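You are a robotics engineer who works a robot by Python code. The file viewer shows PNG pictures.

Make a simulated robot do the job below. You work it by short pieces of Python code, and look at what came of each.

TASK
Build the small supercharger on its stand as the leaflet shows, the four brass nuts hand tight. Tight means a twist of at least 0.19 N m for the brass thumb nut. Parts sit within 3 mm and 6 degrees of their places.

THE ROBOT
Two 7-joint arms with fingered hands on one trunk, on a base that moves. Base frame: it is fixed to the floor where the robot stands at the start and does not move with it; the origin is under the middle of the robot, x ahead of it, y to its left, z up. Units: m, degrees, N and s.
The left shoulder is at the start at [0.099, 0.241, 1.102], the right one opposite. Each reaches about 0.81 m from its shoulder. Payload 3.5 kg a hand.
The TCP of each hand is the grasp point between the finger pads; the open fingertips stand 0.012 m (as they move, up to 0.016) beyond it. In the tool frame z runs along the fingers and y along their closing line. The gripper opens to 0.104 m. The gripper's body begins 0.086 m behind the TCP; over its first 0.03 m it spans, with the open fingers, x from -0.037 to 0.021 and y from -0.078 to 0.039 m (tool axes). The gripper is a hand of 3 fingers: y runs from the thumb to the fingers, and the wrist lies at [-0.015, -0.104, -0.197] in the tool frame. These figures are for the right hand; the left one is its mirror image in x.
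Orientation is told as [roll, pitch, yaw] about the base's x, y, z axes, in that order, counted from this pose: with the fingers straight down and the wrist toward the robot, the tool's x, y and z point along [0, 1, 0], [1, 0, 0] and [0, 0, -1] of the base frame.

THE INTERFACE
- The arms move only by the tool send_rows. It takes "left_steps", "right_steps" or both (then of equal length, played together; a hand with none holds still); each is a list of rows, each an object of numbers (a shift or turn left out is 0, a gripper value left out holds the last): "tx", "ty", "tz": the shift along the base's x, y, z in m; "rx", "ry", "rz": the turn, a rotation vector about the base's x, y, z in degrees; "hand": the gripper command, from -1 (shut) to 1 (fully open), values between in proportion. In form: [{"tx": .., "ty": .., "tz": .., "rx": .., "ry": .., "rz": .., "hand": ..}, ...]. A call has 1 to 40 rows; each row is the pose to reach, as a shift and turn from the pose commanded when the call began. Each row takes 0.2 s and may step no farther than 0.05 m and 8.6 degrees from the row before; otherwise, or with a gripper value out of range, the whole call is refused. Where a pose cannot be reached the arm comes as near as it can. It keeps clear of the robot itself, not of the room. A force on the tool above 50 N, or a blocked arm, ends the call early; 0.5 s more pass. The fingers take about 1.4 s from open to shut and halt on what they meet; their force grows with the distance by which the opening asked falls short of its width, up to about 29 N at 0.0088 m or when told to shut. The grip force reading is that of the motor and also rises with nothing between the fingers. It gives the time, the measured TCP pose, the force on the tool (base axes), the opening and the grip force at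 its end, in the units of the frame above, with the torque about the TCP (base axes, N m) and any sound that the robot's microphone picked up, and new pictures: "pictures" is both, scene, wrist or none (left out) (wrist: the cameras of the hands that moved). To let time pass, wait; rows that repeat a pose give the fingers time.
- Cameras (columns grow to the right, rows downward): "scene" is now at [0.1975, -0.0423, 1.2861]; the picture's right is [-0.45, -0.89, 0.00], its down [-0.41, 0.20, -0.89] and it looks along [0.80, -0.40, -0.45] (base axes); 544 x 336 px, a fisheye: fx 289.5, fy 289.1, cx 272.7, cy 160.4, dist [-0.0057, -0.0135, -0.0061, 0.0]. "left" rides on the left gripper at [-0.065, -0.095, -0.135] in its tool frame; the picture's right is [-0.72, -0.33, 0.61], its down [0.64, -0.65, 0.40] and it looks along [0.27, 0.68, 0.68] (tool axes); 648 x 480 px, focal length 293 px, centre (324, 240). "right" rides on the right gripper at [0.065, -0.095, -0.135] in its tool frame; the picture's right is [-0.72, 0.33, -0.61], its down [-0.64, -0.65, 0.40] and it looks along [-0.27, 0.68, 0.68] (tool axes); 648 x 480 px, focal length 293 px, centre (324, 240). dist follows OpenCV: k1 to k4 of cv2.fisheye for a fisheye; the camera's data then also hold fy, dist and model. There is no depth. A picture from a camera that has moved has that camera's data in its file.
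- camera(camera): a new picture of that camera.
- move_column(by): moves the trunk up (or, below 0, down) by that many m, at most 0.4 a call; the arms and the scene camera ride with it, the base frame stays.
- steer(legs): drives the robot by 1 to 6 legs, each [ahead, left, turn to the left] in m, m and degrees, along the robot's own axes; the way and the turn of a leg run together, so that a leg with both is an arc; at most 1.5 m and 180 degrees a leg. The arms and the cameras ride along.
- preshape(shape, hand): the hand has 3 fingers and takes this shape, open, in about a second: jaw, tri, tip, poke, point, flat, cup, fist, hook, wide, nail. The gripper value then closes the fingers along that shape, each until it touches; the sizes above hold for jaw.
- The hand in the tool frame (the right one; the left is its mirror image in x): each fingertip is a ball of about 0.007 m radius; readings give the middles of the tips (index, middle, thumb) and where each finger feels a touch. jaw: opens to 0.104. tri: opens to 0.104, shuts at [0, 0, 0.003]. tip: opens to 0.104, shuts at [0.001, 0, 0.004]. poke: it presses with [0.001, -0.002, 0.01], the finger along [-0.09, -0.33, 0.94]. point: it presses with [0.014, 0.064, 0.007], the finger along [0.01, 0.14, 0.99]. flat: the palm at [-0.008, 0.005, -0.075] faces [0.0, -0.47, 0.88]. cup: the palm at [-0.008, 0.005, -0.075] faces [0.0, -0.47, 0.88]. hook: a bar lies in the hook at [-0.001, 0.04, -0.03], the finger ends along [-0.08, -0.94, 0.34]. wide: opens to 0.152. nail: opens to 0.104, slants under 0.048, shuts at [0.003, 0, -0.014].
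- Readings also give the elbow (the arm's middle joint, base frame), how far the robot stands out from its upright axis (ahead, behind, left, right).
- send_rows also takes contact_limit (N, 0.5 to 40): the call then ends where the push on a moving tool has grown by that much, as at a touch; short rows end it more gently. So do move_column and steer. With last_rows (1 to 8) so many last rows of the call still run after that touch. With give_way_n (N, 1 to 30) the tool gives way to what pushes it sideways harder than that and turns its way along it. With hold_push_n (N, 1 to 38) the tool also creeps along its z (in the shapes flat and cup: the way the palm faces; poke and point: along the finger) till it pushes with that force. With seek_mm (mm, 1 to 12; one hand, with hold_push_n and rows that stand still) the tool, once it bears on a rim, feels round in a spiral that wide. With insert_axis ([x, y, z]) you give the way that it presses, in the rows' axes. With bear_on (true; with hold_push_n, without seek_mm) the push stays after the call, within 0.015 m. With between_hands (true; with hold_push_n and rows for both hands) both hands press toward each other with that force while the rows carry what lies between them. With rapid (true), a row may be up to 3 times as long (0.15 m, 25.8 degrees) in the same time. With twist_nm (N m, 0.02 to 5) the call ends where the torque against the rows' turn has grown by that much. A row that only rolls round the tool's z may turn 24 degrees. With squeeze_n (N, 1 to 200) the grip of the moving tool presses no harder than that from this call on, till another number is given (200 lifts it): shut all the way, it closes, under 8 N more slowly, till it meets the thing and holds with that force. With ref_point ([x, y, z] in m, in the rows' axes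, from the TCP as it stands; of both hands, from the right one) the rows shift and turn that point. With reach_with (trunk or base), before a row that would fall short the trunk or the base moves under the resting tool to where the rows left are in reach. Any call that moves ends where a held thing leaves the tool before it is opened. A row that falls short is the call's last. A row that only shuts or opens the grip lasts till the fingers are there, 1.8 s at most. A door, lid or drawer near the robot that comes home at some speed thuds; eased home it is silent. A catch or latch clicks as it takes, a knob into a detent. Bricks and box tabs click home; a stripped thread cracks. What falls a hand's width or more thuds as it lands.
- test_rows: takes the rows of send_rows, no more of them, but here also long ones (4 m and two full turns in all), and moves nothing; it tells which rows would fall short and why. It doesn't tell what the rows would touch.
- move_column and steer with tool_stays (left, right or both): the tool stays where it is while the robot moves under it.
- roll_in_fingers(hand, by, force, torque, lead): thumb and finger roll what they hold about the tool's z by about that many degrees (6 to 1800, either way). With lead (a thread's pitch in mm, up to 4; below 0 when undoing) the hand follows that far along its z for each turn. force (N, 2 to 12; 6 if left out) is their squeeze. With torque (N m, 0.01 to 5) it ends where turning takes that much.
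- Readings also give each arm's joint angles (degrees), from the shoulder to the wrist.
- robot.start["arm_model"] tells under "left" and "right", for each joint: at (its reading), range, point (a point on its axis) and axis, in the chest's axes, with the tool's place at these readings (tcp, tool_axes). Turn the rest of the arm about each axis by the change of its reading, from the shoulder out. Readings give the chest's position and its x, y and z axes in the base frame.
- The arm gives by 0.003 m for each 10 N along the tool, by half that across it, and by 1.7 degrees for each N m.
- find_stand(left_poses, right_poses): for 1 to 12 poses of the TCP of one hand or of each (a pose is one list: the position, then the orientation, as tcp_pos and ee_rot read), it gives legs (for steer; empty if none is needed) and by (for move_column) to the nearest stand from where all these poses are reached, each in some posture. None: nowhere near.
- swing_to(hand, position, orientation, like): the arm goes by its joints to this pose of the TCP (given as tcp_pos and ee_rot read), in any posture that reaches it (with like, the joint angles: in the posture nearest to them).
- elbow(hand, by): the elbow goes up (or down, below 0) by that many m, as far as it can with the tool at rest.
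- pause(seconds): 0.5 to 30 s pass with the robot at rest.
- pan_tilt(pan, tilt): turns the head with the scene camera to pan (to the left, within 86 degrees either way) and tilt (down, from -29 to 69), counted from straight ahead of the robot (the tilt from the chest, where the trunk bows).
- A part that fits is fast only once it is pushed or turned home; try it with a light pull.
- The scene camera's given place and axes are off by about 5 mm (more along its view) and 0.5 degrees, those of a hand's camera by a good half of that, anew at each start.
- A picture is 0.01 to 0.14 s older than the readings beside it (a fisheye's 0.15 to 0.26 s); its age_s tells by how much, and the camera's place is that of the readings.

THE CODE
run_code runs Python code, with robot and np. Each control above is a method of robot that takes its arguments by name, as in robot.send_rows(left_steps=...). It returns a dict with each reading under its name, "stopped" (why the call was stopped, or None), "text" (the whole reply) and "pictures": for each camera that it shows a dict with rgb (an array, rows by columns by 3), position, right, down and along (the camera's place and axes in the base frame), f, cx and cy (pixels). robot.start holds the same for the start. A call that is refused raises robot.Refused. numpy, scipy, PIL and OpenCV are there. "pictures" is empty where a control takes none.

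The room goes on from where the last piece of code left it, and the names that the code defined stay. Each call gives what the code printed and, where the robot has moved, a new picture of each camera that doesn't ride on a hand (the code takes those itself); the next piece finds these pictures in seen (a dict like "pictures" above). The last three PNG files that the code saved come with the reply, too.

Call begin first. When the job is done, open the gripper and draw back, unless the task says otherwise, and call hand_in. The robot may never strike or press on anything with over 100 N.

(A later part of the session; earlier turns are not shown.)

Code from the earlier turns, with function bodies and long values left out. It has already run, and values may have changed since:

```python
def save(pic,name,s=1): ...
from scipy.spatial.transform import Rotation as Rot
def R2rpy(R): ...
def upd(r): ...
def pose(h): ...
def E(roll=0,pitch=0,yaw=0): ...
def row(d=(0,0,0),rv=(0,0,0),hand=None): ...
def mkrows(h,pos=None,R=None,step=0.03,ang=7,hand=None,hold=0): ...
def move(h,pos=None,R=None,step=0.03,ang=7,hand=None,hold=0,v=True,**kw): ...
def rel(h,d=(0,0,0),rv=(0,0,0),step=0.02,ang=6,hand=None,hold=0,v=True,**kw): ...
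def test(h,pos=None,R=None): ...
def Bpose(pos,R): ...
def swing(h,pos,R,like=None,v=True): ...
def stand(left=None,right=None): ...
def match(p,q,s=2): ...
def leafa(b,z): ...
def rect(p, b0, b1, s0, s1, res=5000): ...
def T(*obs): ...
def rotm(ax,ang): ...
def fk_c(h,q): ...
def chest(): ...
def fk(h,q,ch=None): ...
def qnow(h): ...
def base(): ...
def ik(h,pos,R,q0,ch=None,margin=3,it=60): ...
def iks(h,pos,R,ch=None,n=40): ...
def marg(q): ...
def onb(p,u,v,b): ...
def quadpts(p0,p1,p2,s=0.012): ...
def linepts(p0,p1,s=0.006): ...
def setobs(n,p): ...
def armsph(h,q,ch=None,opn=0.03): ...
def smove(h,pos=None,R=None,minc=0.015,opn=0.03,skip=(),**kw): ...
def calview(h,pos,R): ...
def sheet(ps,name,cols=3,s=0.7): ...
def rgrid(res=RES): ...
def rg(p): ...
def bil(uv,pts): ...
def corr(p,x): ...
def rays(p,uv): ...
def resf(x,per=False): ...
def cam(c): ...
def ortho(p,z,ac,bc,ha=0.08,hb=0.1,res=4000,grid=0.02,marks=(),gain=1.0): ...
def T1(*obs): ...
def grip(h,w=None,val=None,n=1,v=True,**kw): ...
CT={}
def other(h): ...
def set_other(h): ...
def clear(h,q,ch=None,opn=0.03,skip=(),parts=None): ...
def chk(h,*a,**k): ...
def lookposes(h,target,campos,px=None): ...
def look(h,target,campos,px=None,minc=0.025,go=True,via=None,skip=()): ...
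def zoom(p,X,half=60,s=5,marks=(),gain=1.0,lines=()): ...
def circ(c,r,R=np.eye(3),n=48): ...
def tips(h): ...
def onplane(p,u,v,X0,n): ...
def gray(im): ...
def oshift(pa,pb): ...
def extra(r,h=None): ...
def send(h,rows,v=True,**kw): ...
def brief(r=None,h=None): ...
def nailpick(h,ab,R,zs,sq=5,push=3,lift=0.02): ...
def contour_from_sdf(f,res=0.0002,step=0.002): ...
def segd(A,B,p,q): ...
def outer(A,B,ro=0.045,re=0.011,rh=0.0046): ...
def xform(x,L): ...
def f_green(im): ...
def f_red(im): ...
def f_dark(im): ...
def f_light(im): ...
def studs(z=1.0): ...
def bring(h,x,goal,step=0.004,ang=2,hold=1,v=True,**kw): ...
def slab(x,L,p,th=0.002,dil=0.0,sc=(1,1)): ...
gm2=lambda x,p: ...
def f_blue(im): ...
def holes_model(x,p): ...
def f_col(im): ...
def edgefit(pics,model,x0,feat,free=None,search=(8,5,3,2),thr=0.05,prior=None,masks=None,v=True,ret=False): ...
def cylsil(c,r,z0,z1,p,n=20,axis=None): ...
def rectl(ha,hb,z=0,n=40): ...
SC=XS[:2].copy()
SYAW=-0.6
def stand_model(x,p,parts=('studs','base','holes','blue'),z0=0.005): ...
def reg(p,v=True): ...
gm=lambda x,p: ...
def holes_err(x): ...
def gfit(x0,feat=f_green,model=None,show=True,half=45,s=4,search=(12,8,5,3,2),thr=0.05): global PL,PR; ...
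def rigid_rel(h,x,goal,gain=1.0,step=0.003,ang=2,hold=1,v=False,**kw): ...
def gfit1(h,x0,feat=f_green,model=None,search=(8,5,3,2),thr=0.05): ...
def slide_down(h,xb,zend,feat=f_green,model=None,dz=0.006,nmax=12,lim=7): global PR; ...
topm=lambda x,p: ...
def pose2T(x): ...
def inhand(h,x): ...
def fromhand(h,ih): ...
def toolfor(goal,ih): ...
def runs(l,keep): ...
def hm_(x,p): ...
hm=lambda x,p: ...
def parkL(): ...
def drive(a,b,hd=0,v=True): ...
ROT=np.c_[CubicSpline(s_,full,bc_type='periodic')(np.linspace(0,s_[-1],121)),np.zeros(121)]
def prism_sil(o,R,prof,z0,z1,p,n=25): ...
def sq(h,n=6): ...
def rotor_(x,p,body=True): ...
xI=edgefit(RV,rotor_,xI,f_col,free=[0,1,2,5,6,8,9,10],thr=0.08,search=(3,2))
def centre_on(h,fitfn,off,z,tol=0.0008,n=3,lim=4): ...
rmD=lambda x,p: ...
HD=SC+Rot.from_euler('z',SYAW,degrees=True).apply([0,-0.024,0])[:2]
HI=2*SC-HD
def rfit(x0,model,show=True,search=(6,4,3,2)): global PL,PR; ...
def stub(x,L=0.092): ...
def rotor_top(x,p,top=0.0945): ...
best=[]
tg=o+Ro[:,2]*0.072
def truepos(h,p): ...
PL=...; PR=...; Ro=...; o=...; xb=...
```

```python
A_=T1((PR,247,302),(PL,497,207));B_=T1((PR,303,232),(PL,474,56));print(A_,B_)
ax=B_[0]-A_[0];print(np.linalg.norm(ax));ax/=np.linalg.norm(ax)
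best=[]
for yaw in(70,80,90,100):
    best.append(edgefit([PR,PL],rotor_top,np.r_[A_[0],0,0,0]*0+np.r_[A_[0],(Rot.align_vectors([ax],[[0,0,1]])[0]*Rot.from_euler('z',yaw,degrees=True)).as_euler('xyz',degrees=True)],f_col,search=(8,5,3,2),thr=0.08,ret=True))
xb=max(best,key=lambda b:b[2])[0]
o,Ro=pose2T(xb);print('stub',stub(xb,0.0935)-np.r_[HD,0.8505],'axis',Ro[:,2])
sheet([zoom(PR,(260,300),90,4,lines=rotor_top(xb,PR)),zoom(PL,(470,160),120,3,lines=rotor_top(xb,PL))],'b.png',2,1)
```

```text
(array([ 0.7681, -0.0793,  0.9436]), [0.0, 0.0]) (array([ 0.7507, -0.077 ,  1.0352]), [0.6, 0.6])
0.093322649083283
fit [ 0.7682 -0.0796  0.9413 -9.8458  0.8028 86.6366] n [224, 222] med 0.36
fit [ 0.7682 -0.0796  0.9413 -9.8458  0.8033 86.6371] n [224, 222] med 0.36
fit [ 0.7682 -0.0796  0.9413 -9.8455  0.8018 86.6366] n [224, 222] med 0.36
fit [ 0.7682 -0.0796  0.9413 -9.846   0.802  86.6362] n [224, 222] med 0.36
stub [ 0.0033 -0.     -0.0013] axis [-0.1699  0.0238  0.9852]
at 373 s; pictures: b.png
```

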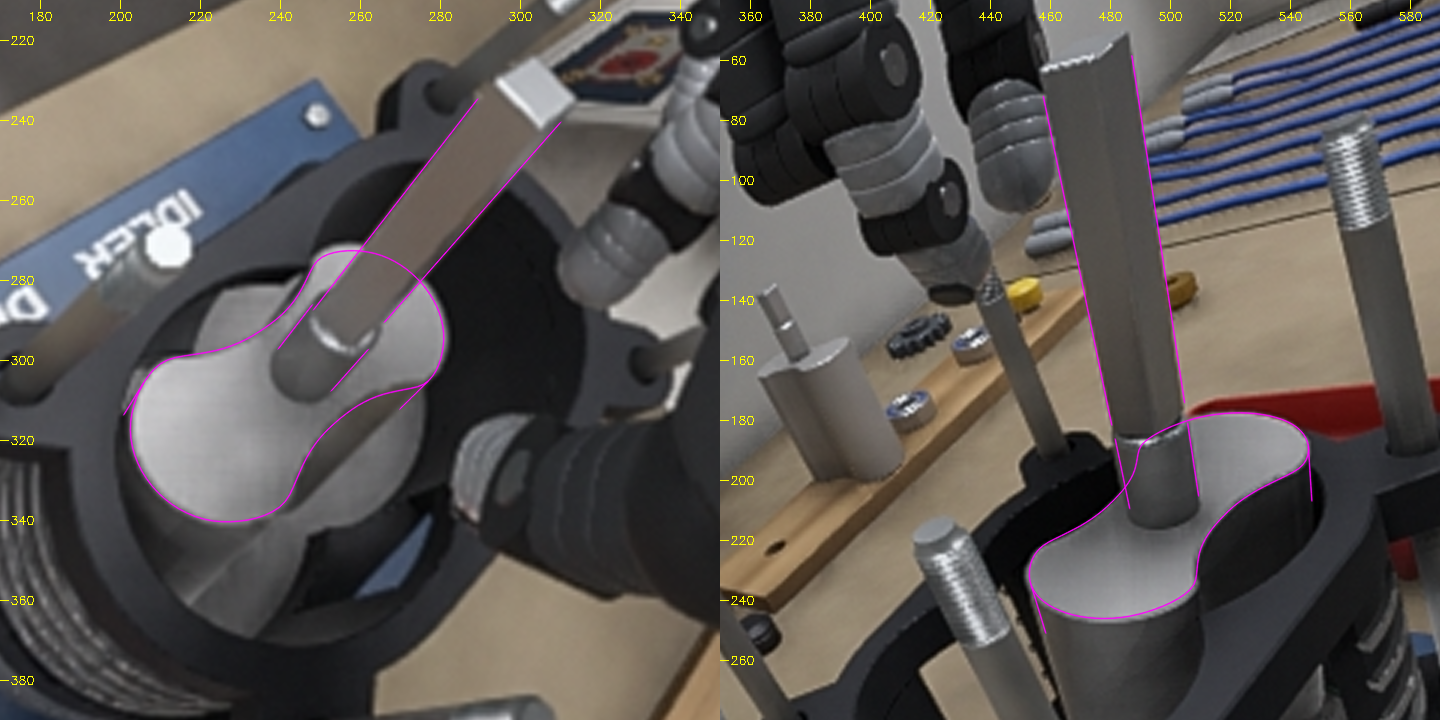

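```python
tg=o+Ro[:,2]*0.073+[0,0,0.001];print(tg)
t=truepos('right',PR)
rel('right',(0,tg[1]-t[1]+0.001,tg[2]-t[2]),Rot.from_matrix(E(0,0,87)@pose('right')[1].T).as_rotvec(degrees=True),hold=1,v=False)
rel('right',(tg[0]-t[0],0,0),step=0.004,contact_limit=3,hold=1)
PR=reg(cam('right'));PL=reg(cam('left'));xb=edgefit([PR,PL],rotor_top,xb,f_col,search=(4,3,2),thr=0.08)
o,Ro=pose2T(xb);print('tcp err',(truepos('right',PR)-(o+Ro[:,2]*0.073))*1000)
sheet([zoom(PR,(280,310),90,4,lines=rotor_top(xb,PR)),zoom(PL,(470,130),120,3,lines=rotor_top(xb,PL))],'b.png',2,1)
```

```text
[ 0.7558 -0.0779  1.0142]
r [ 0.757  -0.0785  1.0138] [-0.1  0.2 86.9] F [ 0.5 -0.  -0.4] M [ 0.01  0.   -0.03] w 0.0261 gf 0.0 q [ 75  37 -61  98  94 -76 -33] 
   > right joints allow a turn about the tool's z of: [190.0, -140.0] | stops so far: 1
reg right [-0.5 -0.4  0.9] 0.33 282
reg left [0.9 0.4 1.1] 0.28 288
fit [  0.7685  -0.0799   0.9409 -10.2588   1.2235  86.9064] n [193, 223] med 0.42
tcp err [2.2509 2.0151 0.5655]
at 376 s; pictures: scene, b.png
```

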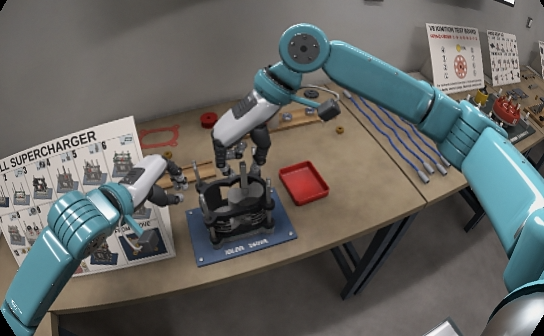

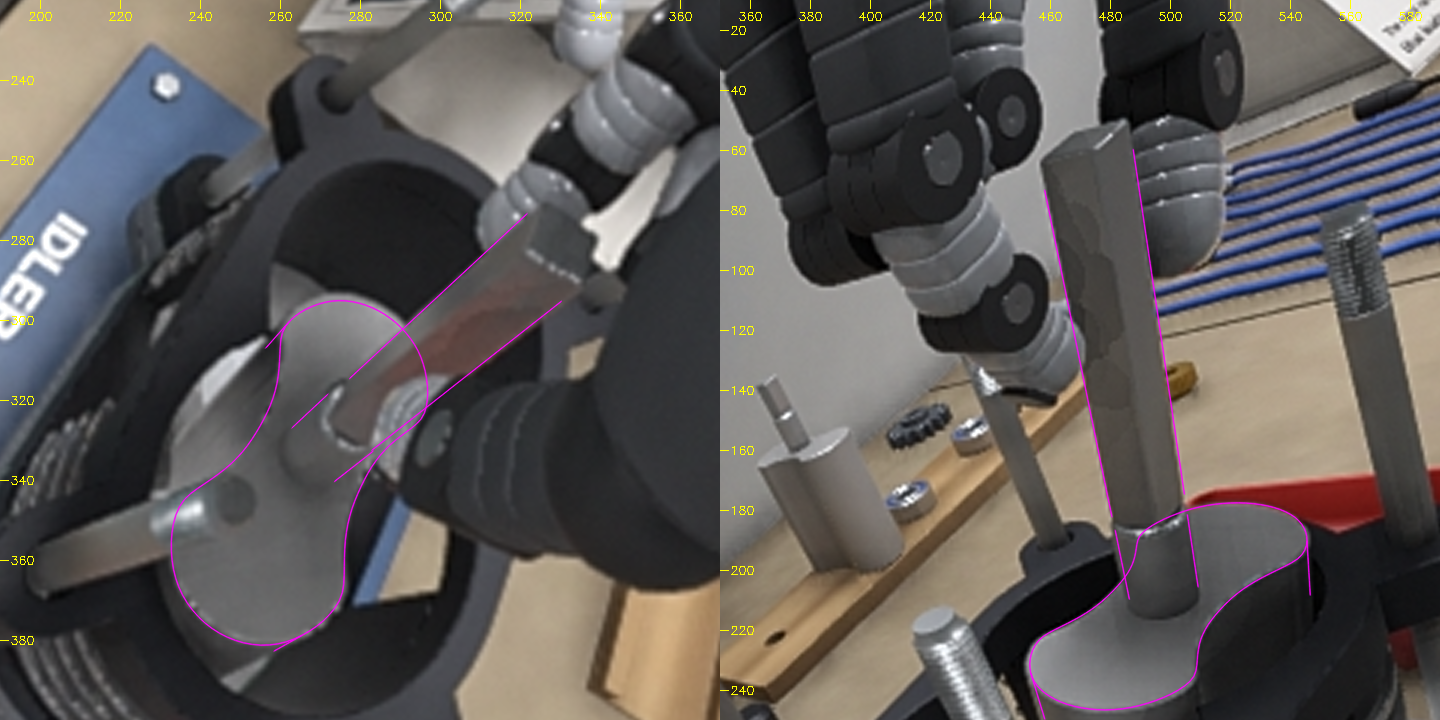

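```python
r=grip('right',val=-1,n=1,squeeze_n=22);extra(r,'right')
PR=reg(cam('right'),v=False);PL=reg(cam('left'),v=False);xb=edgefit([PR,PL],rotor_top,xb,f_col,search=(5,3,2),thr=0.08)
g=np.r_[HD,0.9465,0,0,90+SYAW]
rigid_rel('right',xb,g,step=0.004,ang=2,v=True,contact_limit=12)
def rfit2(x0,model=rotor_top,show=True,search=(8,5,3,2),L=0.0935,H=None):
    global PR,PL
    PR=reg(cam('right'),v=False);PL=reg(cam('left'),v=False)
    best=[edgefit([PR,PL],model,np.array(x0)+[0,0,dz,0,0,0],f_col,search=search,thr=0.08,ret=True,v=False) for dz in(0,-0.004,-0.008,-0.014)]
    xb,med,n=max(best,key=lambda b:b[2]*(1-b[1]*0.5));print('fit',xb,round(med,2),n,'stub',((stub(xb,L)-np.r_[HD if H is None else H,0.8505])*1000).round(1))
    if show:sheet([zoom(p,xb[:3]+[0,0,0.02],120,3,lines=model(xb,p)) for p in(PR,PL)],'b.png',2,1)
    return xb
xb=rfit2(g)
```

```text
w 0.0063 gf 21.8 tips [[0.0015, 0.0054, 0.0026], [-0.008, -0.0027, -0.0492], [-0.0002, -0.01, 0.0016]] {'right_touch': [[0.0021, 0.0023, 0.0012], None, [0.0008, -0.0059, 0.0032]]}
   > right_mean force: [0.2, 0.57, 1.17] | right_touch: [[0.0021, 0.0023, 0.0012], -, [0.0008, -0.0059, 0.0032]] | right joints allow a turn about the tool's z of: [190.0, -140.0] | stops so far: 1
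fit [ 0.769  -0.0808  0.94   -9.8491  1.4923 86.5549] n [155, 213] med 0.45
r [ 0.754  -0.0733  1.0385] [-0.9 -1.2 86.9] F [-7.6  0.9 39.4] M [ 0.08  0.04 -0.04] w 0.0056 gf 22.1 q [ 76  37 -59  98  95 -76 -31] STOP stopped in row 1 (right hand): the force on the tool changed by as much as was asked; the commanded pose now lies on the row's line, as far along as the tool got
   > right_touch: [[-0.0019, 0.003, 0.0062], -, [-0.0031, -0.0031, 0.0049]] | right joints allow a turn about the tool's z of: [190.0, -140.0] | stops so far: 1 | stopped in row 1 (right hand): the force on the tool changed by as much as was asked; the commanded pose now lies on the row's line, as far along as the tool got
fit [ 0.7847 -0.0846  0.942  -1.5724  2.3657 82.1214] 0.56 337 stub [ 5.9 -6.9 -1.8]
at 379 s; pictures: scene, b.png
```

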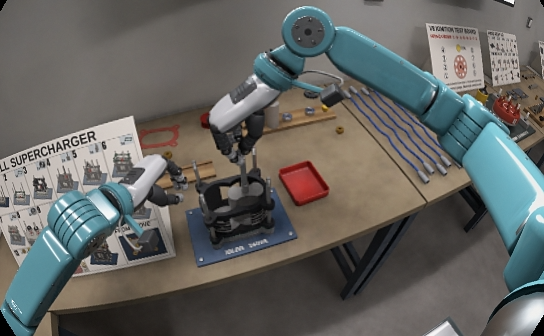

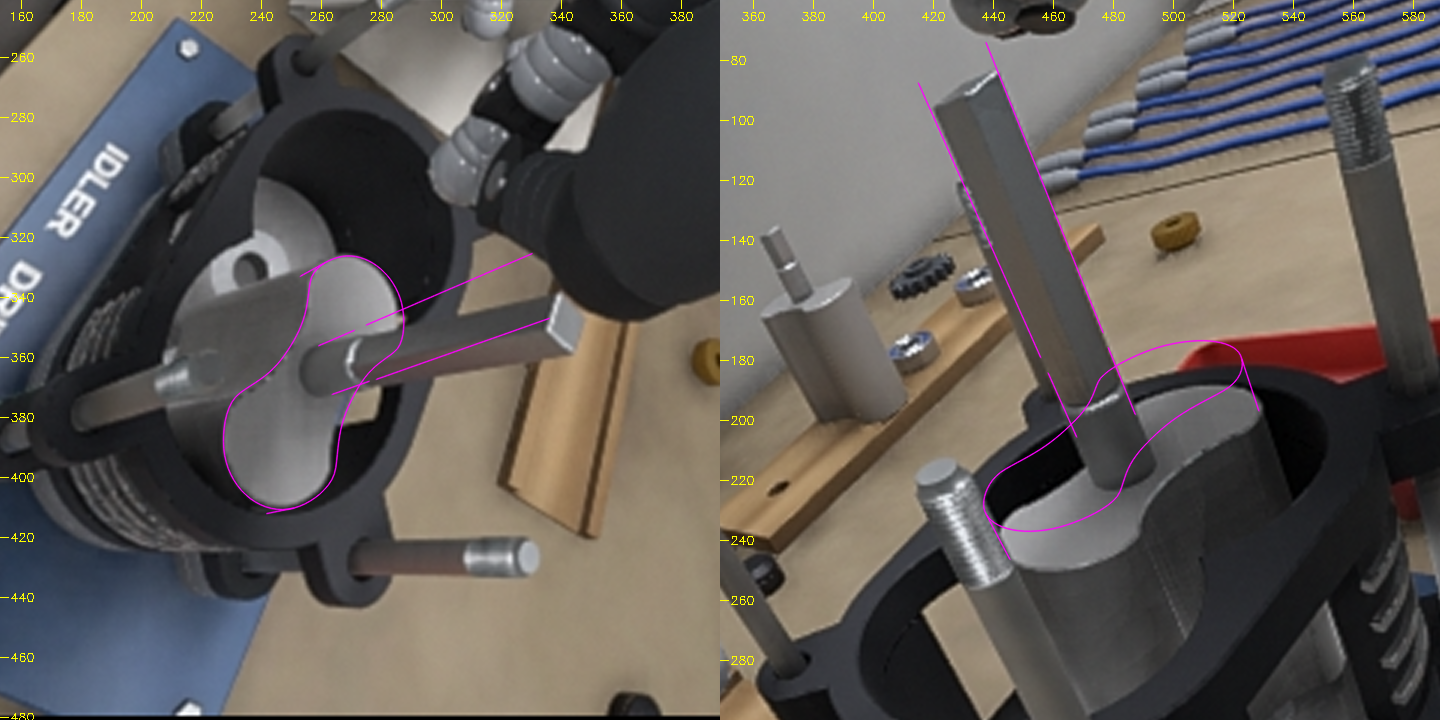

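```python
r=upd(robot.pause(seconds=0.5));brief(r,'right');extra(r,'right')
xb=rfit2(np.r_[HD,0.934,0,0,82])
```

```text
r [ 0.7557 -0.0723  1.0413] [-0.6 -1.7 86.9] F [0.6 0.5 0.4] M [ 0.01 -0.02 -0.02] w 0.002 gf 22.2 q [ 76  37 -59  98  96 -77 -31] 
   > right_mean force: [0.46, 0.43, 0.08] | stops so far: 1
fit [ 0.7809 -0.0823  0.9319 -0.2379  0.2187 82.7044] 0.35 428 stub [  0.5  -0.9 -12.1]
at 380 s; pictures: scene, b.png
```

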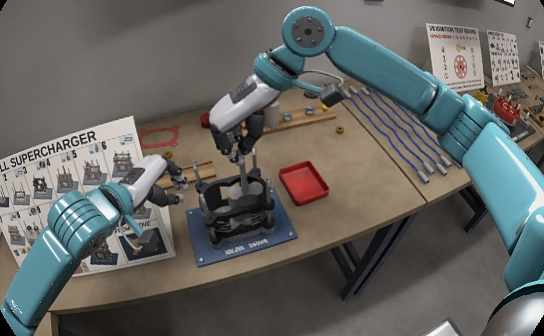

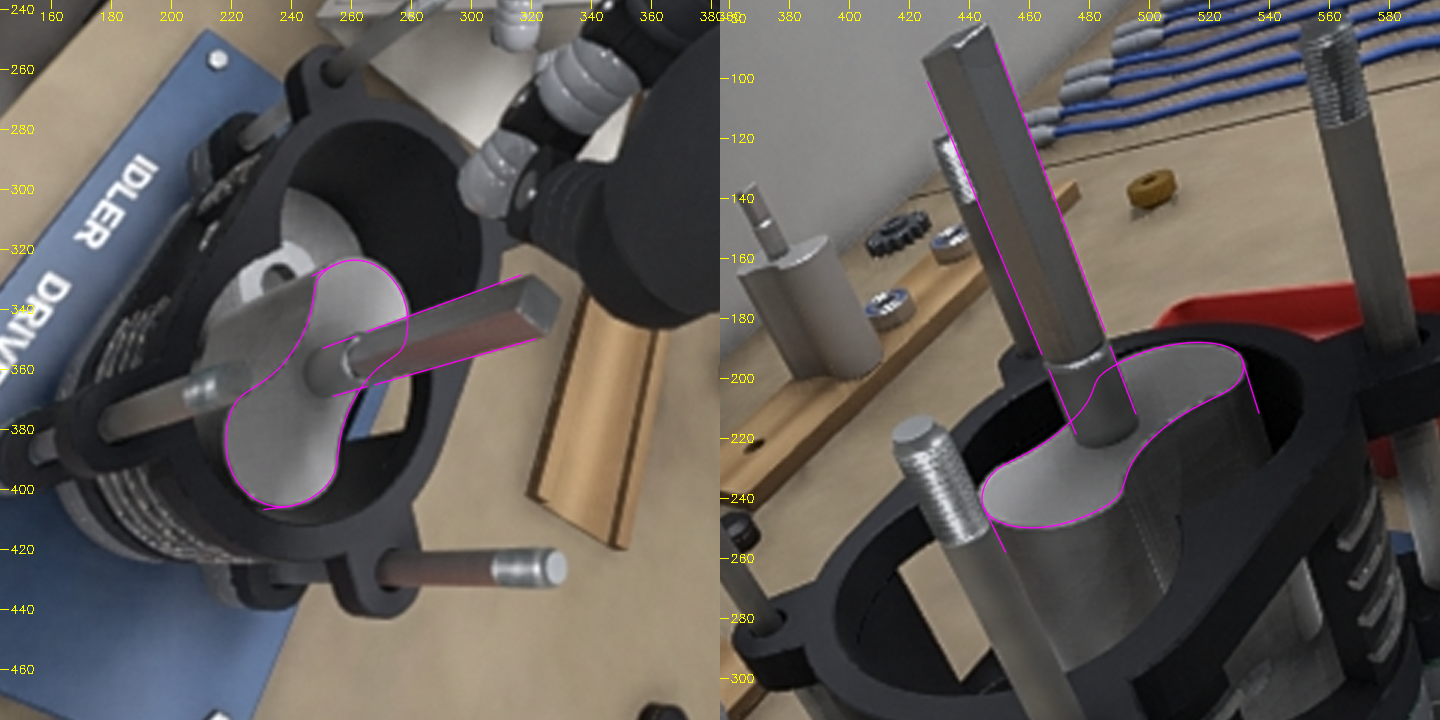

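```python
xt=edgefit([PR,PL],topm,np.r_[SC,0.930,0,0,SYAW],f_col,free=[0,1,2,5],thr=0.08,search=(4,3,2))
grip('right',0.026)
def goto_true(h,tg,R=None,tol=0.0008,n=3,step=0.006,lim=4,regf=True):
    "servo the TCP to tg using stand-registered pictures"
    for i in range(n):
        p=reg(cam(h),v=False) if regf else cam(h);d=np.array(tg)-truepos(h,p)
        rv=np.zeros(3) if R is None else Rot.from_matrix(R@pose(h)[1].T).as_rotvec(degrees=True)
        if np.abs(d).max()<tol and np.abs(rv).max()<0.6:break
        r=rel(h,d,rv,step=step,hold=1,v=False,**({'contact_limit':lim} if lim else {}))
        if r['stopped']:break
    print('  goto err',(d*1000).round(1),i)
goto_true('right',np.r_[HD,1.045],E(0,0,82.7),n=1)
goto_true('right',np.r_[HD+[0.0008,0.001],1.013],E(0,0,82.7))
r=grip('right',val=-1,n=1,squeeze_n=6);extra(r,'right')
rel('right',(0,0,0),(0,0,6.7),ang=2,hold=2)
grip('right',0.026)
xb=rfit2(np.r_[HD,0.934,0,0,89])
```

```text
fit [ 0.7811 -0.0585  0.9308  0.      0.     -0.7784] n [521, 537] med 0.44
w 0.0267 gf 0.1 tips [[-0.0002, 0.0194, 0.0045], [-0.0077, -0.0048, -0.0468], [0.0001, -0.021, 0.0018]] {}
  goto err [ 23.9 -11.6   3.6] 0
  goto err [-0.5 -0.7 -0.5] 2
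w 0.0038 gf 6.4 tips [[0.0008, 0.0083, 0.0043], [-0.008, -0.0037, -0.052], [0.0001, -0.012, 0.0033]] {'right_touch': [[0.0014, 0.003, 0.0046], None, [0.0003, -0.0069, 0.0028]]}
   > right_mean force: [-0.13, 0.25, 0.09] | right_touch: [[0.0014, 0.003, 0.0046], -, [0.0003, -0.0069, 0.0028]] | right joints allow a turn about the tool's z of: [200.0, -130.0] | stops so far: 1
r [ 0.7822 -0.0826  1.0151] [-0.2  0.  89.3] F [-0.2  0.2 -0.8] M [-0.02 -0.03  0.  ] w 0.0036 gf 5.7 q [ 76  34 -60  89  95 -79 -40] 
   > right_mean force: [-0.04, -0.14, -0.86] | right_touch: [[0.0012, 0.003, 0.0045], -, [0.0002, -0.0072, 0.0032]] | right joints allow a turn about the tool's z of: [220.0, -130.0] | stops so far: 1
w 0.024 gf 0.0 tips [[-0.0003, 0.0206, 0.0036], [-0.0085, -0.0045, -0.0474], [-0.0003, -0.0217, 0.0031]] {}
fit [ 0.7806 -0.0824  0.9317 -0.3399  0.2805 86.5767] 0.35 432 stub [  0.4  -1.1 -12.3]
at 391 s; pictures: scene, b.png
```

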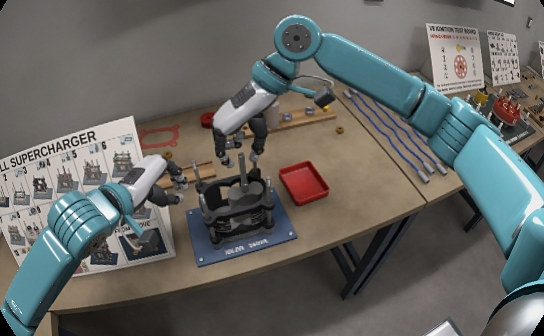

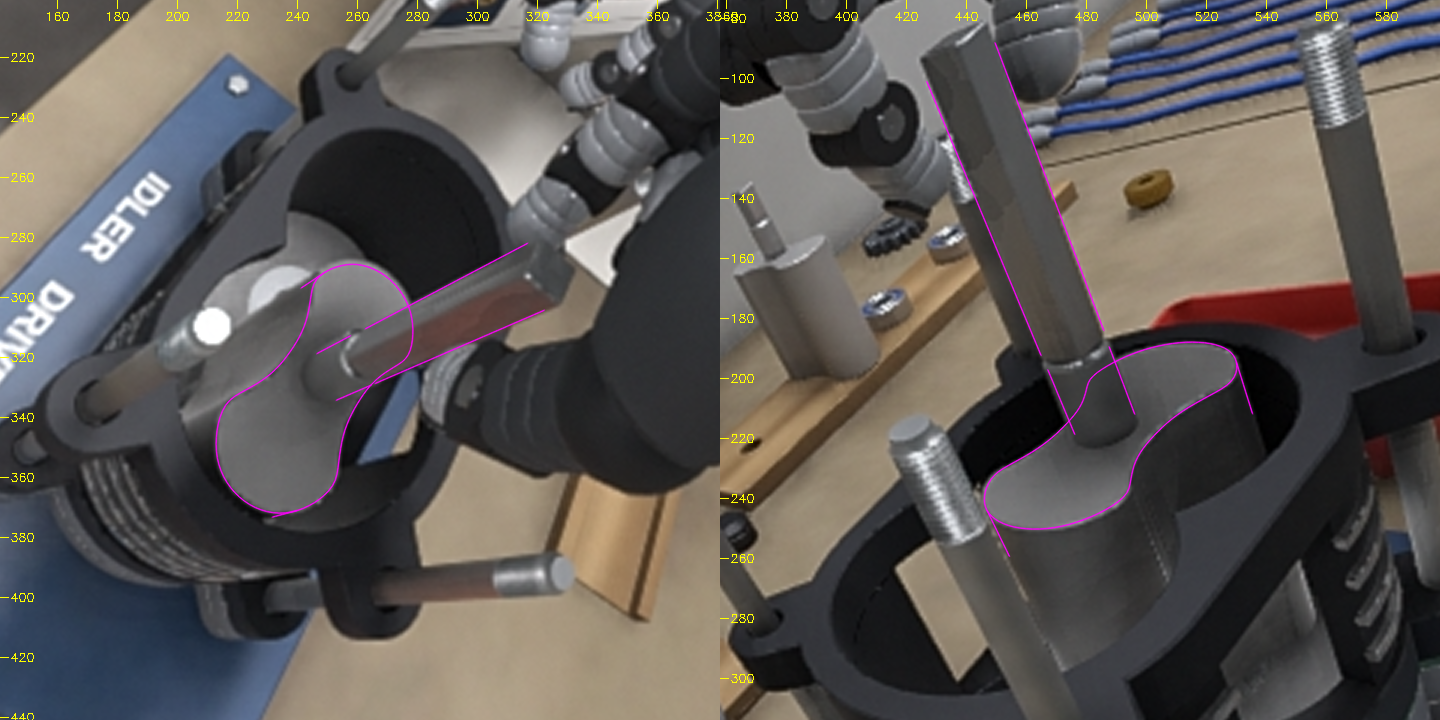

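```python
r=grip('right',val=-1,n=1,squeeze_n=6,v=False)
rel('right',(0,0,0),(0,0,3.0),ang=1.5,hold=2)
grip('right',0.026,v=False)
xb=rfit2(np.r_[HD,0.932,0,0,89],show=False);xDs=xb.copy()
rel('right',(0,0,0.06),step=0.015,v=False)
setobs('shaft',linepts(np.r_[HD,0.93],np.r_[HD,1.027]))
LOBS=(pose('left'),qnow('left'))
parkL()
smove('right',(0.80,-0.2,1.10),E(0,0,10),opn=0.02,v=False)
drive(0.44,0.0)
setobs('rotors',np.r_[linepts((1.084,-0.246,0.84),(1.084,-0.246,0.966)),linepts((1.05,-0.246,0.84),(1.05,-0.246,0.92))])
smove('right',(1.0835,-0.2457,0.995),E(0,0,-0.7),opn=0.02,minc=0.005,hold=2)
rmI=lambda x,p:rotor_(np.r_[x[:6],0.045,0.022,0.0047,0.079,0.0065],p)
p=cam('right');x=edgefit([p],rmI,xI[:6],f_col,free=[0,1,2,5],thr=0.08,search=(5,3,2))
save(zoom(p,(1.082,-0.246,0.94),100,4,lines=rmI(x,p)),'a.png')
```

```text
r [ 0.7833 -0.0829  1.0126] [-0.1 -0.1 92.1] F [0.4 0.3 0.5] M [ 0.    0.   -0.04] w 0.0042 gf 6.0 q [ 76  33 -60  87  97 -80 -44] 
   > right_mean force: [-0.54, 0.13, -0.14] | right_touch: [[0.0005, 0.0042, 0.0039], -, [-0.0002, -0.0068, 0.0032]] | right joints allow a turn about the tool's z of: [210.0, -120.0] | stops so far: 1
fit [ 0.7807 -0.0825  0.9316 -0.4364  0.4252 86.5073] 0.39 430 stub [  0.6  -1.4 -12.4]
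base [ 0.4408 -0.0025 -0.2   ] None
r [ 1.0838 -0.2463  0.9936] [-0.2  0.  -0.6] F [-0.4  0.4  0.5] M [ 0.   -0.01  0.01] w 0.0251 gf 0.1 q [ 78  37 -65  80  50 -71  40] 
   > right_mean force: [0.44, -0.31, 0.16] | right joints allow a turn about the tool's z of: [90.0, -70.0] | stops so far: 1
fit [ 1.0836 -0.2446  0.9195  0.      0.     -0.6712] n [297] med 0.3
at 407 s; pictures: scene, a.png
```

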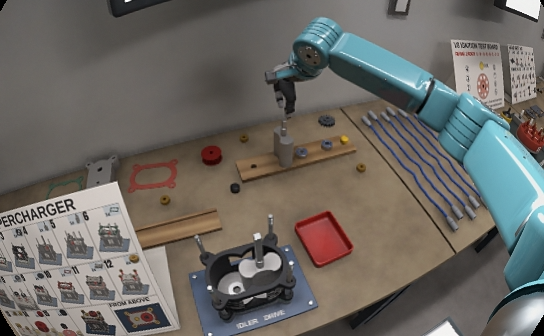

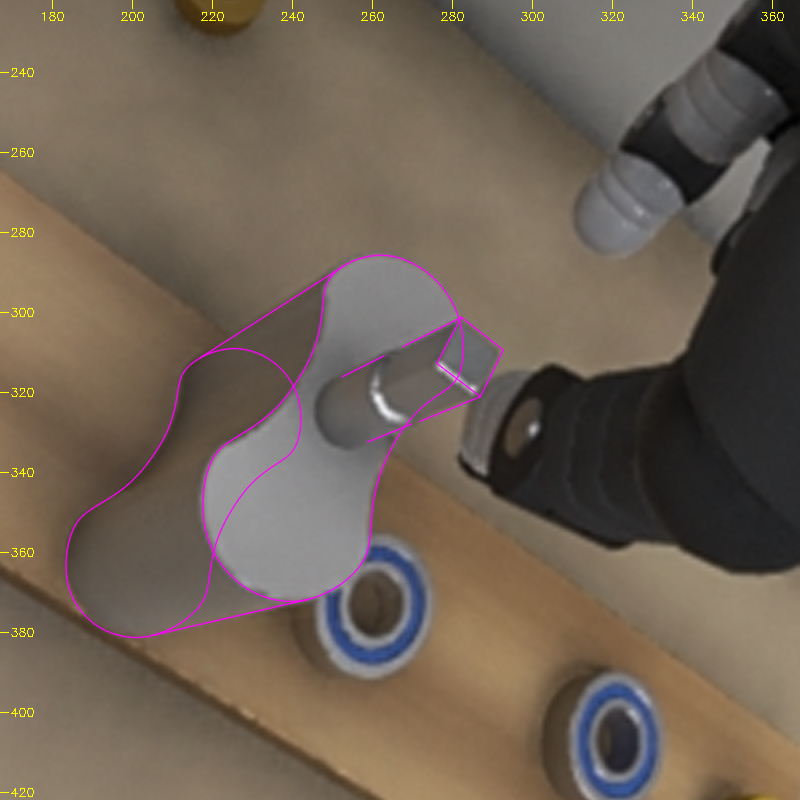

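```python
r=upd(robot.preshape(shape='tri',hand='right'))
for w in(0.05,0.03,0.02,0.012): grip('right',w)
P=cam('right');grip('right',0.03,v=False)
save(zoom(P,(310,310),100,4),'a.png')
```

```text
w 0.0498 gf 0.1 tips [[0.0082, 0.0329, 0.0035], [-0.0082, 0.0317, 0.0043], [0.0001, -0.0329, 0.0037]] {}
w 0.03 gf 0.1 tips [[0.0089, 0.0207, 0.0032], [-0.008, 0.0214, 0.0037], [-0.0003, -0.0217, 0.0028]] {}
w 0.0208 gf 0.1 tips [[0.0089, 0.017, 0.0034], [-0.0096, 0.0165, 0.0044], [0.0001, -0.0173, 0.0033]] {}
w 0.014 gf 5.7 tips [[0.0087, 0.0121, 0.0042], [-0.0094, 0.0147, 0.003], [0.0003, -0.0125, 0.0017]] {}
at 414 s; pictures: scene, a.png
```

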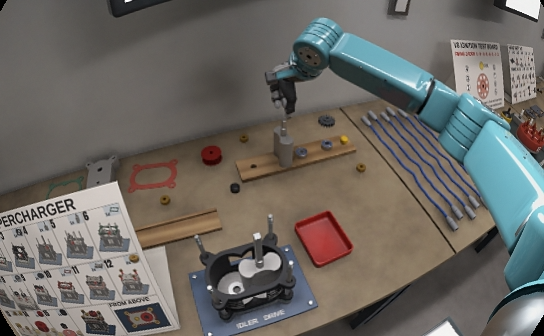

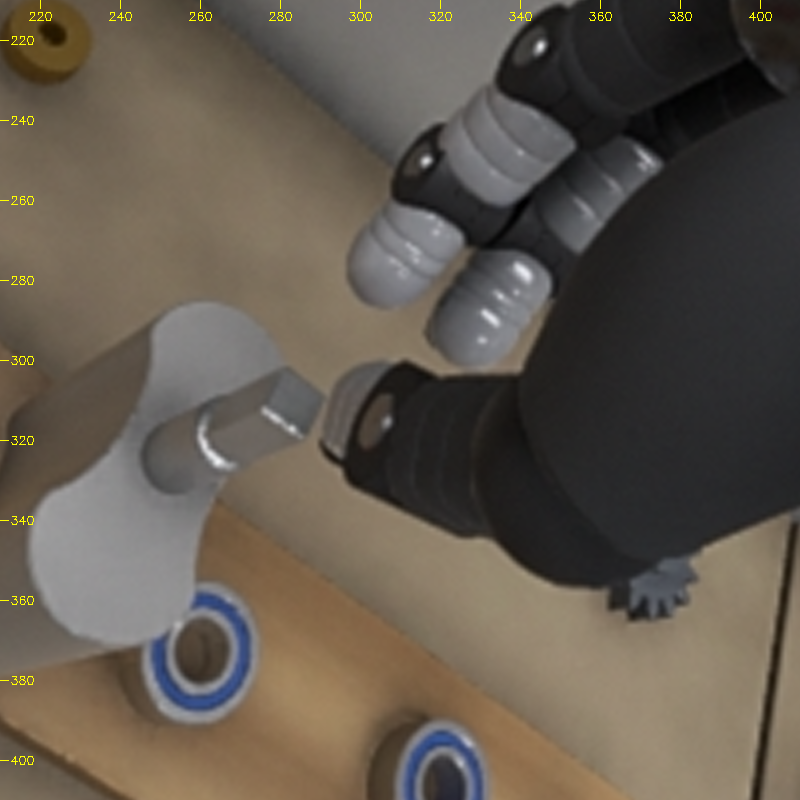

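```python
xI=np.r_[x[:6]]
p=centre_on('right',lambda p:edgefit([p],rmI,xI,f_col,free=[0,1],thr=0.08,search=(4,3,2),v=False),(0,0.0015,0),0.9335)
r=grip('right',val=-1,n=1,squeeze_n=16);brief(r,'right')
r=rel('right',(0,0,0.007),step=0.003,hold=1)
ims=[]
for i in range(3):
    p=cam('right');ims.append(p);x=edgefit([p],rmI,xI+[0,0,0.006,0,0,0],f_col,thr=0.08,search=(5,3,2),prior=[.001,.001,.003,1,1,3],v=False);print(inhand('right',x)[0],x[3:])
    if i<2:r=upd(robot.pause(seconds=3));print(r['right_fingertips'],r['right_touch'],r['right_finger_force'])
sheet([zoom(p,(290,320),90,4) for p in(ims[0],ims[2])],'a.png',2,1)
```

```text
d [ -1.6   2.  -60. ]
  d [-3.4  1.1 -1.7]
  d [-0.3 -0.9  0.6]
w 0.006 gf 16.0 tips [[0.008, 0.0092, 0.0042], [-0.0107, 0.0155, 0.0043], [-0.0007, -0.0048, 0.0026]] {'right_touch': [[0.0041, 0.0077, 0.004], [-0.007, 0.0115, 0.0039], [-0.001, 0.0005, 0.0024]]}
r [ 1.079  -0.2444  0.9331] [-0.2 -0.1 -0.5] F [ 0.6  0.6 -0.1] M [-0.   -0.03  0.  ] w 0.006 gf 16.0 q [ 72  37 -68  79  46 -64  43] 
r [ 1.0792 -0.2444  0.9381] [-0.3  0.2 -0.6] F [ 0.1 -0.4 -5.6] M [ 0.02  0.02 -0.04] w 0.0058 gf 15.9 q [ 73  37 -68  80  46 -65  43] 
   > right_touch: [[0.0046, 0.0078, 0.003], [-0.0074, 0.0113, 0.0042], [-0.0007, -0.0001, 0.0017]] | right joints allow a turn about the tool's z of: [90.0, -70.0] | stops so far: 1
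[-0.0009  0.0033  0.014 ] [ 0.6232  0.5951 -2.2123]
[[0.008, 0.0092, 0.0042], [-0.0107, 0.0155, 0.0043], [-0.0011, -0.0057, 0.0023]] [[0.0044, 0.008, 0.0047], [-0.0067, 0.0113, 0.0045], [-0.0016, -0.0013, 0.0018]] 16.0
[-0.002   0.0026  0.0162] [ 0.7548  0.6463 -1.3071]
[[0.0084, 0.007, 0.0033], [-0.0097, 0.0147, 0.0037], [-0.0011, -0.0057, 0.0023]] [[0.0033, 0.0056, 0.0026], [-0.0076, 0.0119, 0.0032], [-0.0022, -0.001, 0.002]] 16.3
[-0.0021  0.0026  0.0161] [0.8878 0.5588 0.2665]
at 428 s; pictures: scene, a.png
```

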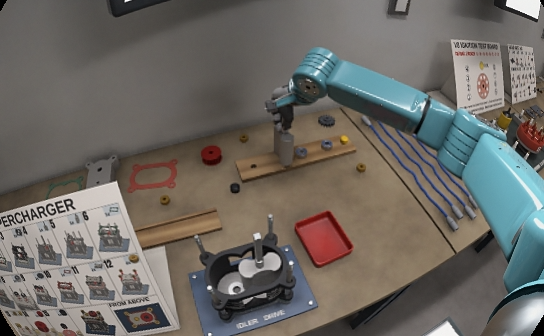

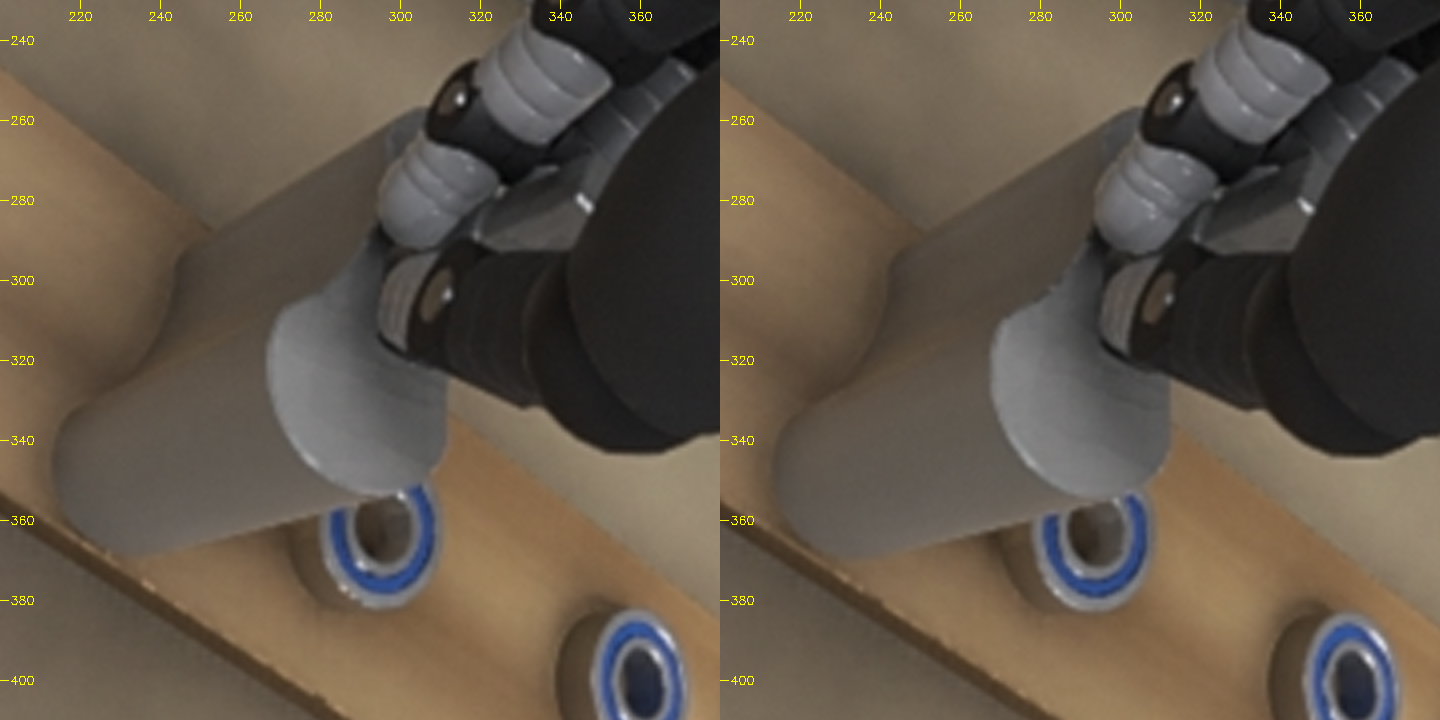

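```python
IH=inhand('right',x)
rel('right',(0,0,0.025),step=0.008,v=False)
smove('right',(0.95,-0.15,1.13),opn=0.01,skip=('rotors',),step=0.02,v=False)
drive(0.28,0.02)
g=np.r_[HI,0.931+0.0925+0.008,0,0,SYAW]
t,R=toolfor(g,IH)
move('right',t+[0,0,0.08],E(0,0,SYAW),step=0.02,v=False)
w=chk('left',*LOBS[0],opn=0.005);print(w)
rr=mkrows('right',t,None,step=0.012)
lr=mkrows('left',LOBS[0][0]+[-0.02,0.02,0.0],LOBS[0][1],step=0.04)
n=max(len(rr),len(lr))+1
if w[0][0]>0.01: r=upd(robot.send_rows(right_steps=rr+[rr[-1]]*(n-len(rr)),left_steps=lr+[lr[-1]]*(n-len(lr))))
else: r=send('right',rr+rr[-1:])
brief(r)
def rotor_I(x,p):
    o,R=pose2T(x)
    return [o+ROT@R.T]+prism_sil(o,R,ROT,-min(0.079,max(0.012,x0z[0]-0.94)),0,p,n=40)+cylsil(o,0.0065,0.001,0.008,p,n=4,axis=R[:,2])
x0=fromhand('right',IH);x0z=[x0[2]]
xb=rfit2(x0,rotor_I,H=HI,L=0.0925);IH=inhand('right',xb);print(IH[0])
```

```text
base [ 0.2803  0.0238 -0.4   ] None
((0.024, 'leaf', 'fing'), 0.0, array([ 43.,  31., -52., 116.,  23., -54.,  44.]))
l [0.7686 0.0573 0.9666] [-13.4 -23.8 -25.3] F [0.2 0.2 0.5] M [ 0.02 -0.02 -0.01] w 0.0044 gf 0.1 q [ 39  35 -49 122  22 -55  43] 
r [ 0.775  -0.03    1.0473] [ 0.2  0.  -0.4] F [-0.3  1.5 -5.4] M [-0.03  0.02  0.02] w 0.0051 gf 15.7 q [ 88  23 -77 111  49 -97  80] 
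fit [ 0.7792 -0.0318  1.0308 -0.6532  0.5952 -0.7641] 0.22 346 stub [-3.   1.  87.8]
[-0.0018  0.0042  0.0165]
at 438 s; pictures: scene, b.png
```

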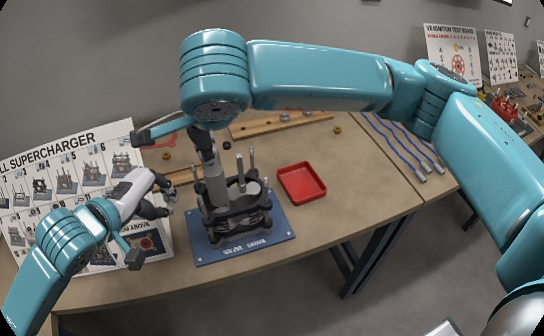

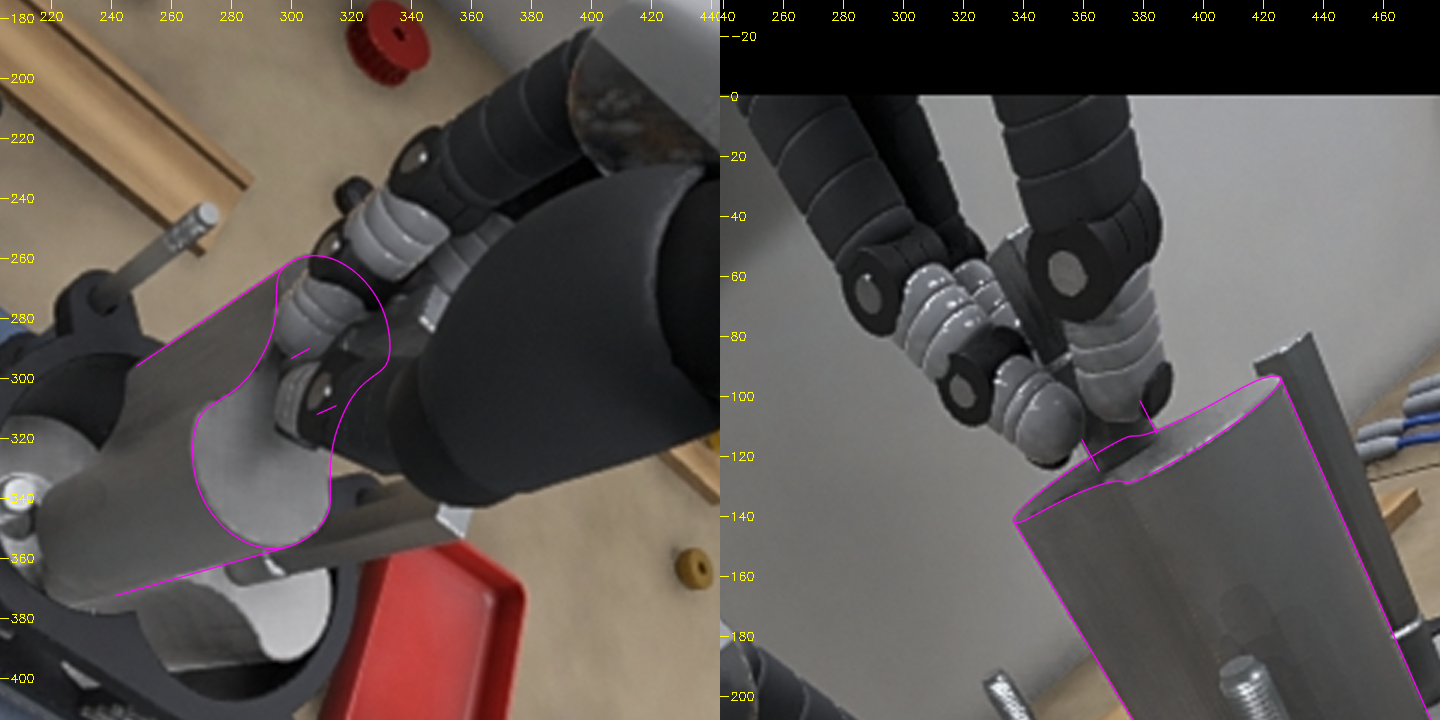

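```python
for z in(1.014,1.013,0.985,0.948):
    g=np.r_[HI+[0,0.0003],z,0,0,SYAW];x0z=[z]
    if z==1.013 and np.abs(stub(xb,0.08)[:2]-HI).max()<0.001:continue
    r=rigid_rel('right',xb,g,step=0.005,contact_limit=4,v=True)
    if r['stopped']:break
    xb=rfit2(g,rotor_I,H=HI,L=0.0925,search=(5,3,2))
```

```text
r [ 0.7769 -0.0325  1.0298] [ 0.7 -0.5 -0.4] F [-0.8  0.3 -5.3] M [ 0.04  0.03 -0.02] w 0.0051 gf 16.0 q [ 86  24 -78 112  46 -95  81] 
   > right_touch: [[0.0039, 0.0053, 0.0029], [-0.0075, 0.0113, 0.0042], [-0.0021, -0.0007, 0.0024]] | right joints allow a turn about the tool's z of: [120.0, -180.0] | stops so far: 1
fit [ 0.7811 -0.034   1.0139 -0.4148  0.0694 -0.8944] 0.31 359 stub [-0.3 -0.9 70.9]
r [ 0.7789 -0.0322  1.0158] [ 1.1 -0.8 -0.4] F [-0.6 -0.3  1.1] M [ 0.03 -0.03 -0.01] w 0.0034 gf 16.7 q [ 86  24 -80 112  45 -93  82] STOP stopped in row 5 (right hand): the force on the tool changed by as much as was asked; the commanded pose now lies on the row's line, as far along as the tool got
   > right joints allow a turn about the tool's z of: [120.0, -180.0] | stops so far: 1 | stopped in row 5 (right hand): the force on the tool changed by as much as was asked; the commanded pose now lies on the row's line, as far along as the tool got
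at 441 s; pictures: scene, b.png
```

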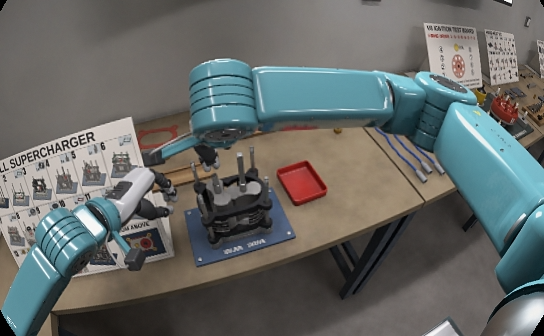

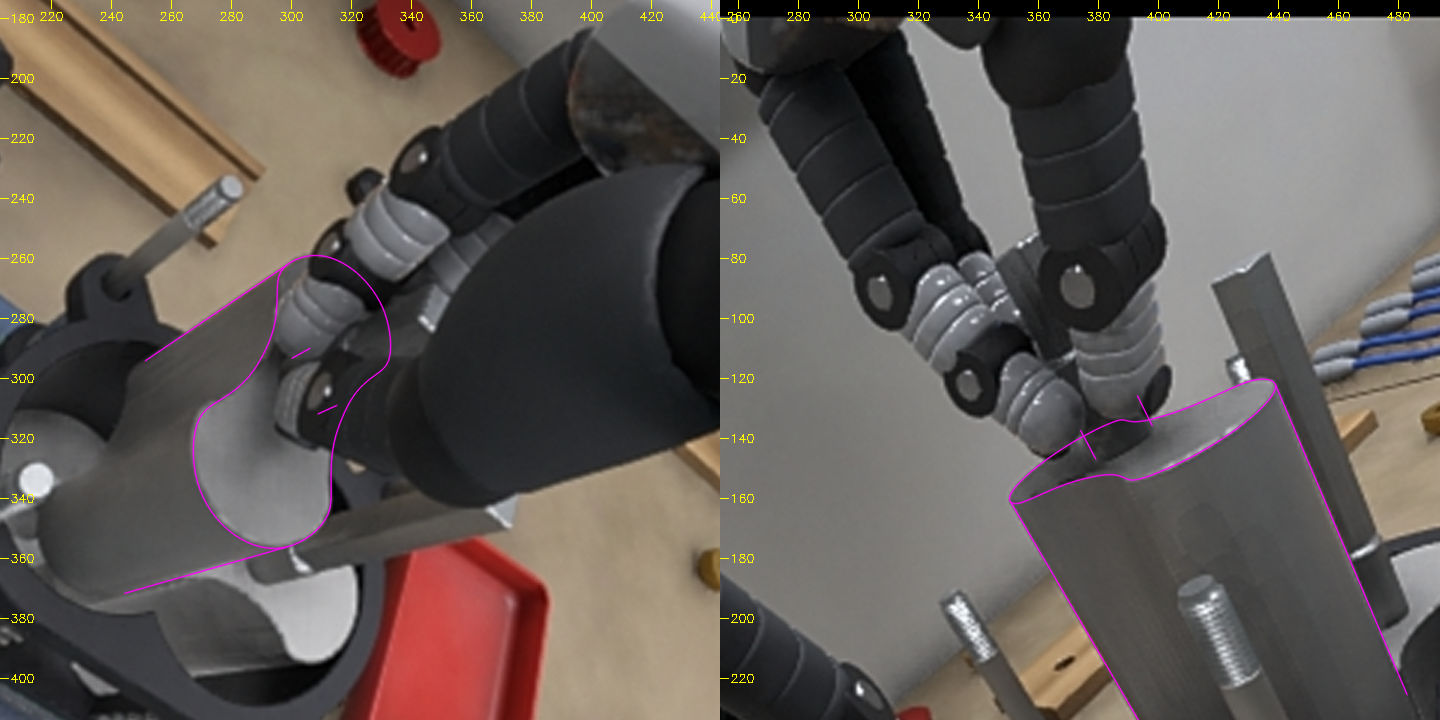

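```python
r=upd(robot.pause(seconds=0.5));extra(r,'right')
grip('right',0.03,v=False)
rel('right',(0,0,0.03),v=False,hold=1)
rmIt=lambda x,p:rotor_top(x,p,0.045)
xb=rfit2(np.r_[HI,0.94,0,0,SYAW],rmIt,H=HI,L=0.0925);xIs=xb.copy()
xDs=edgefit([PR,PL],rotor_top,xDs,f_col,search=(5,3,2),thr=0.08)
```

```text
> right_mean force: [0.09, 0.0, 0.08] | stops so far: 1
fit [ 0.7824 -0.0331  0.9465 -0.7355  1.7131  9.0467] 0.33 425 stub [-1.3 -0.9  3.5]
fit [ 0.7805 -0.0818  0.9332 -0.7417  0.6405 83.7003] n [162, 200] med 0.35
at 444 s; pictures: scene, b.png
```

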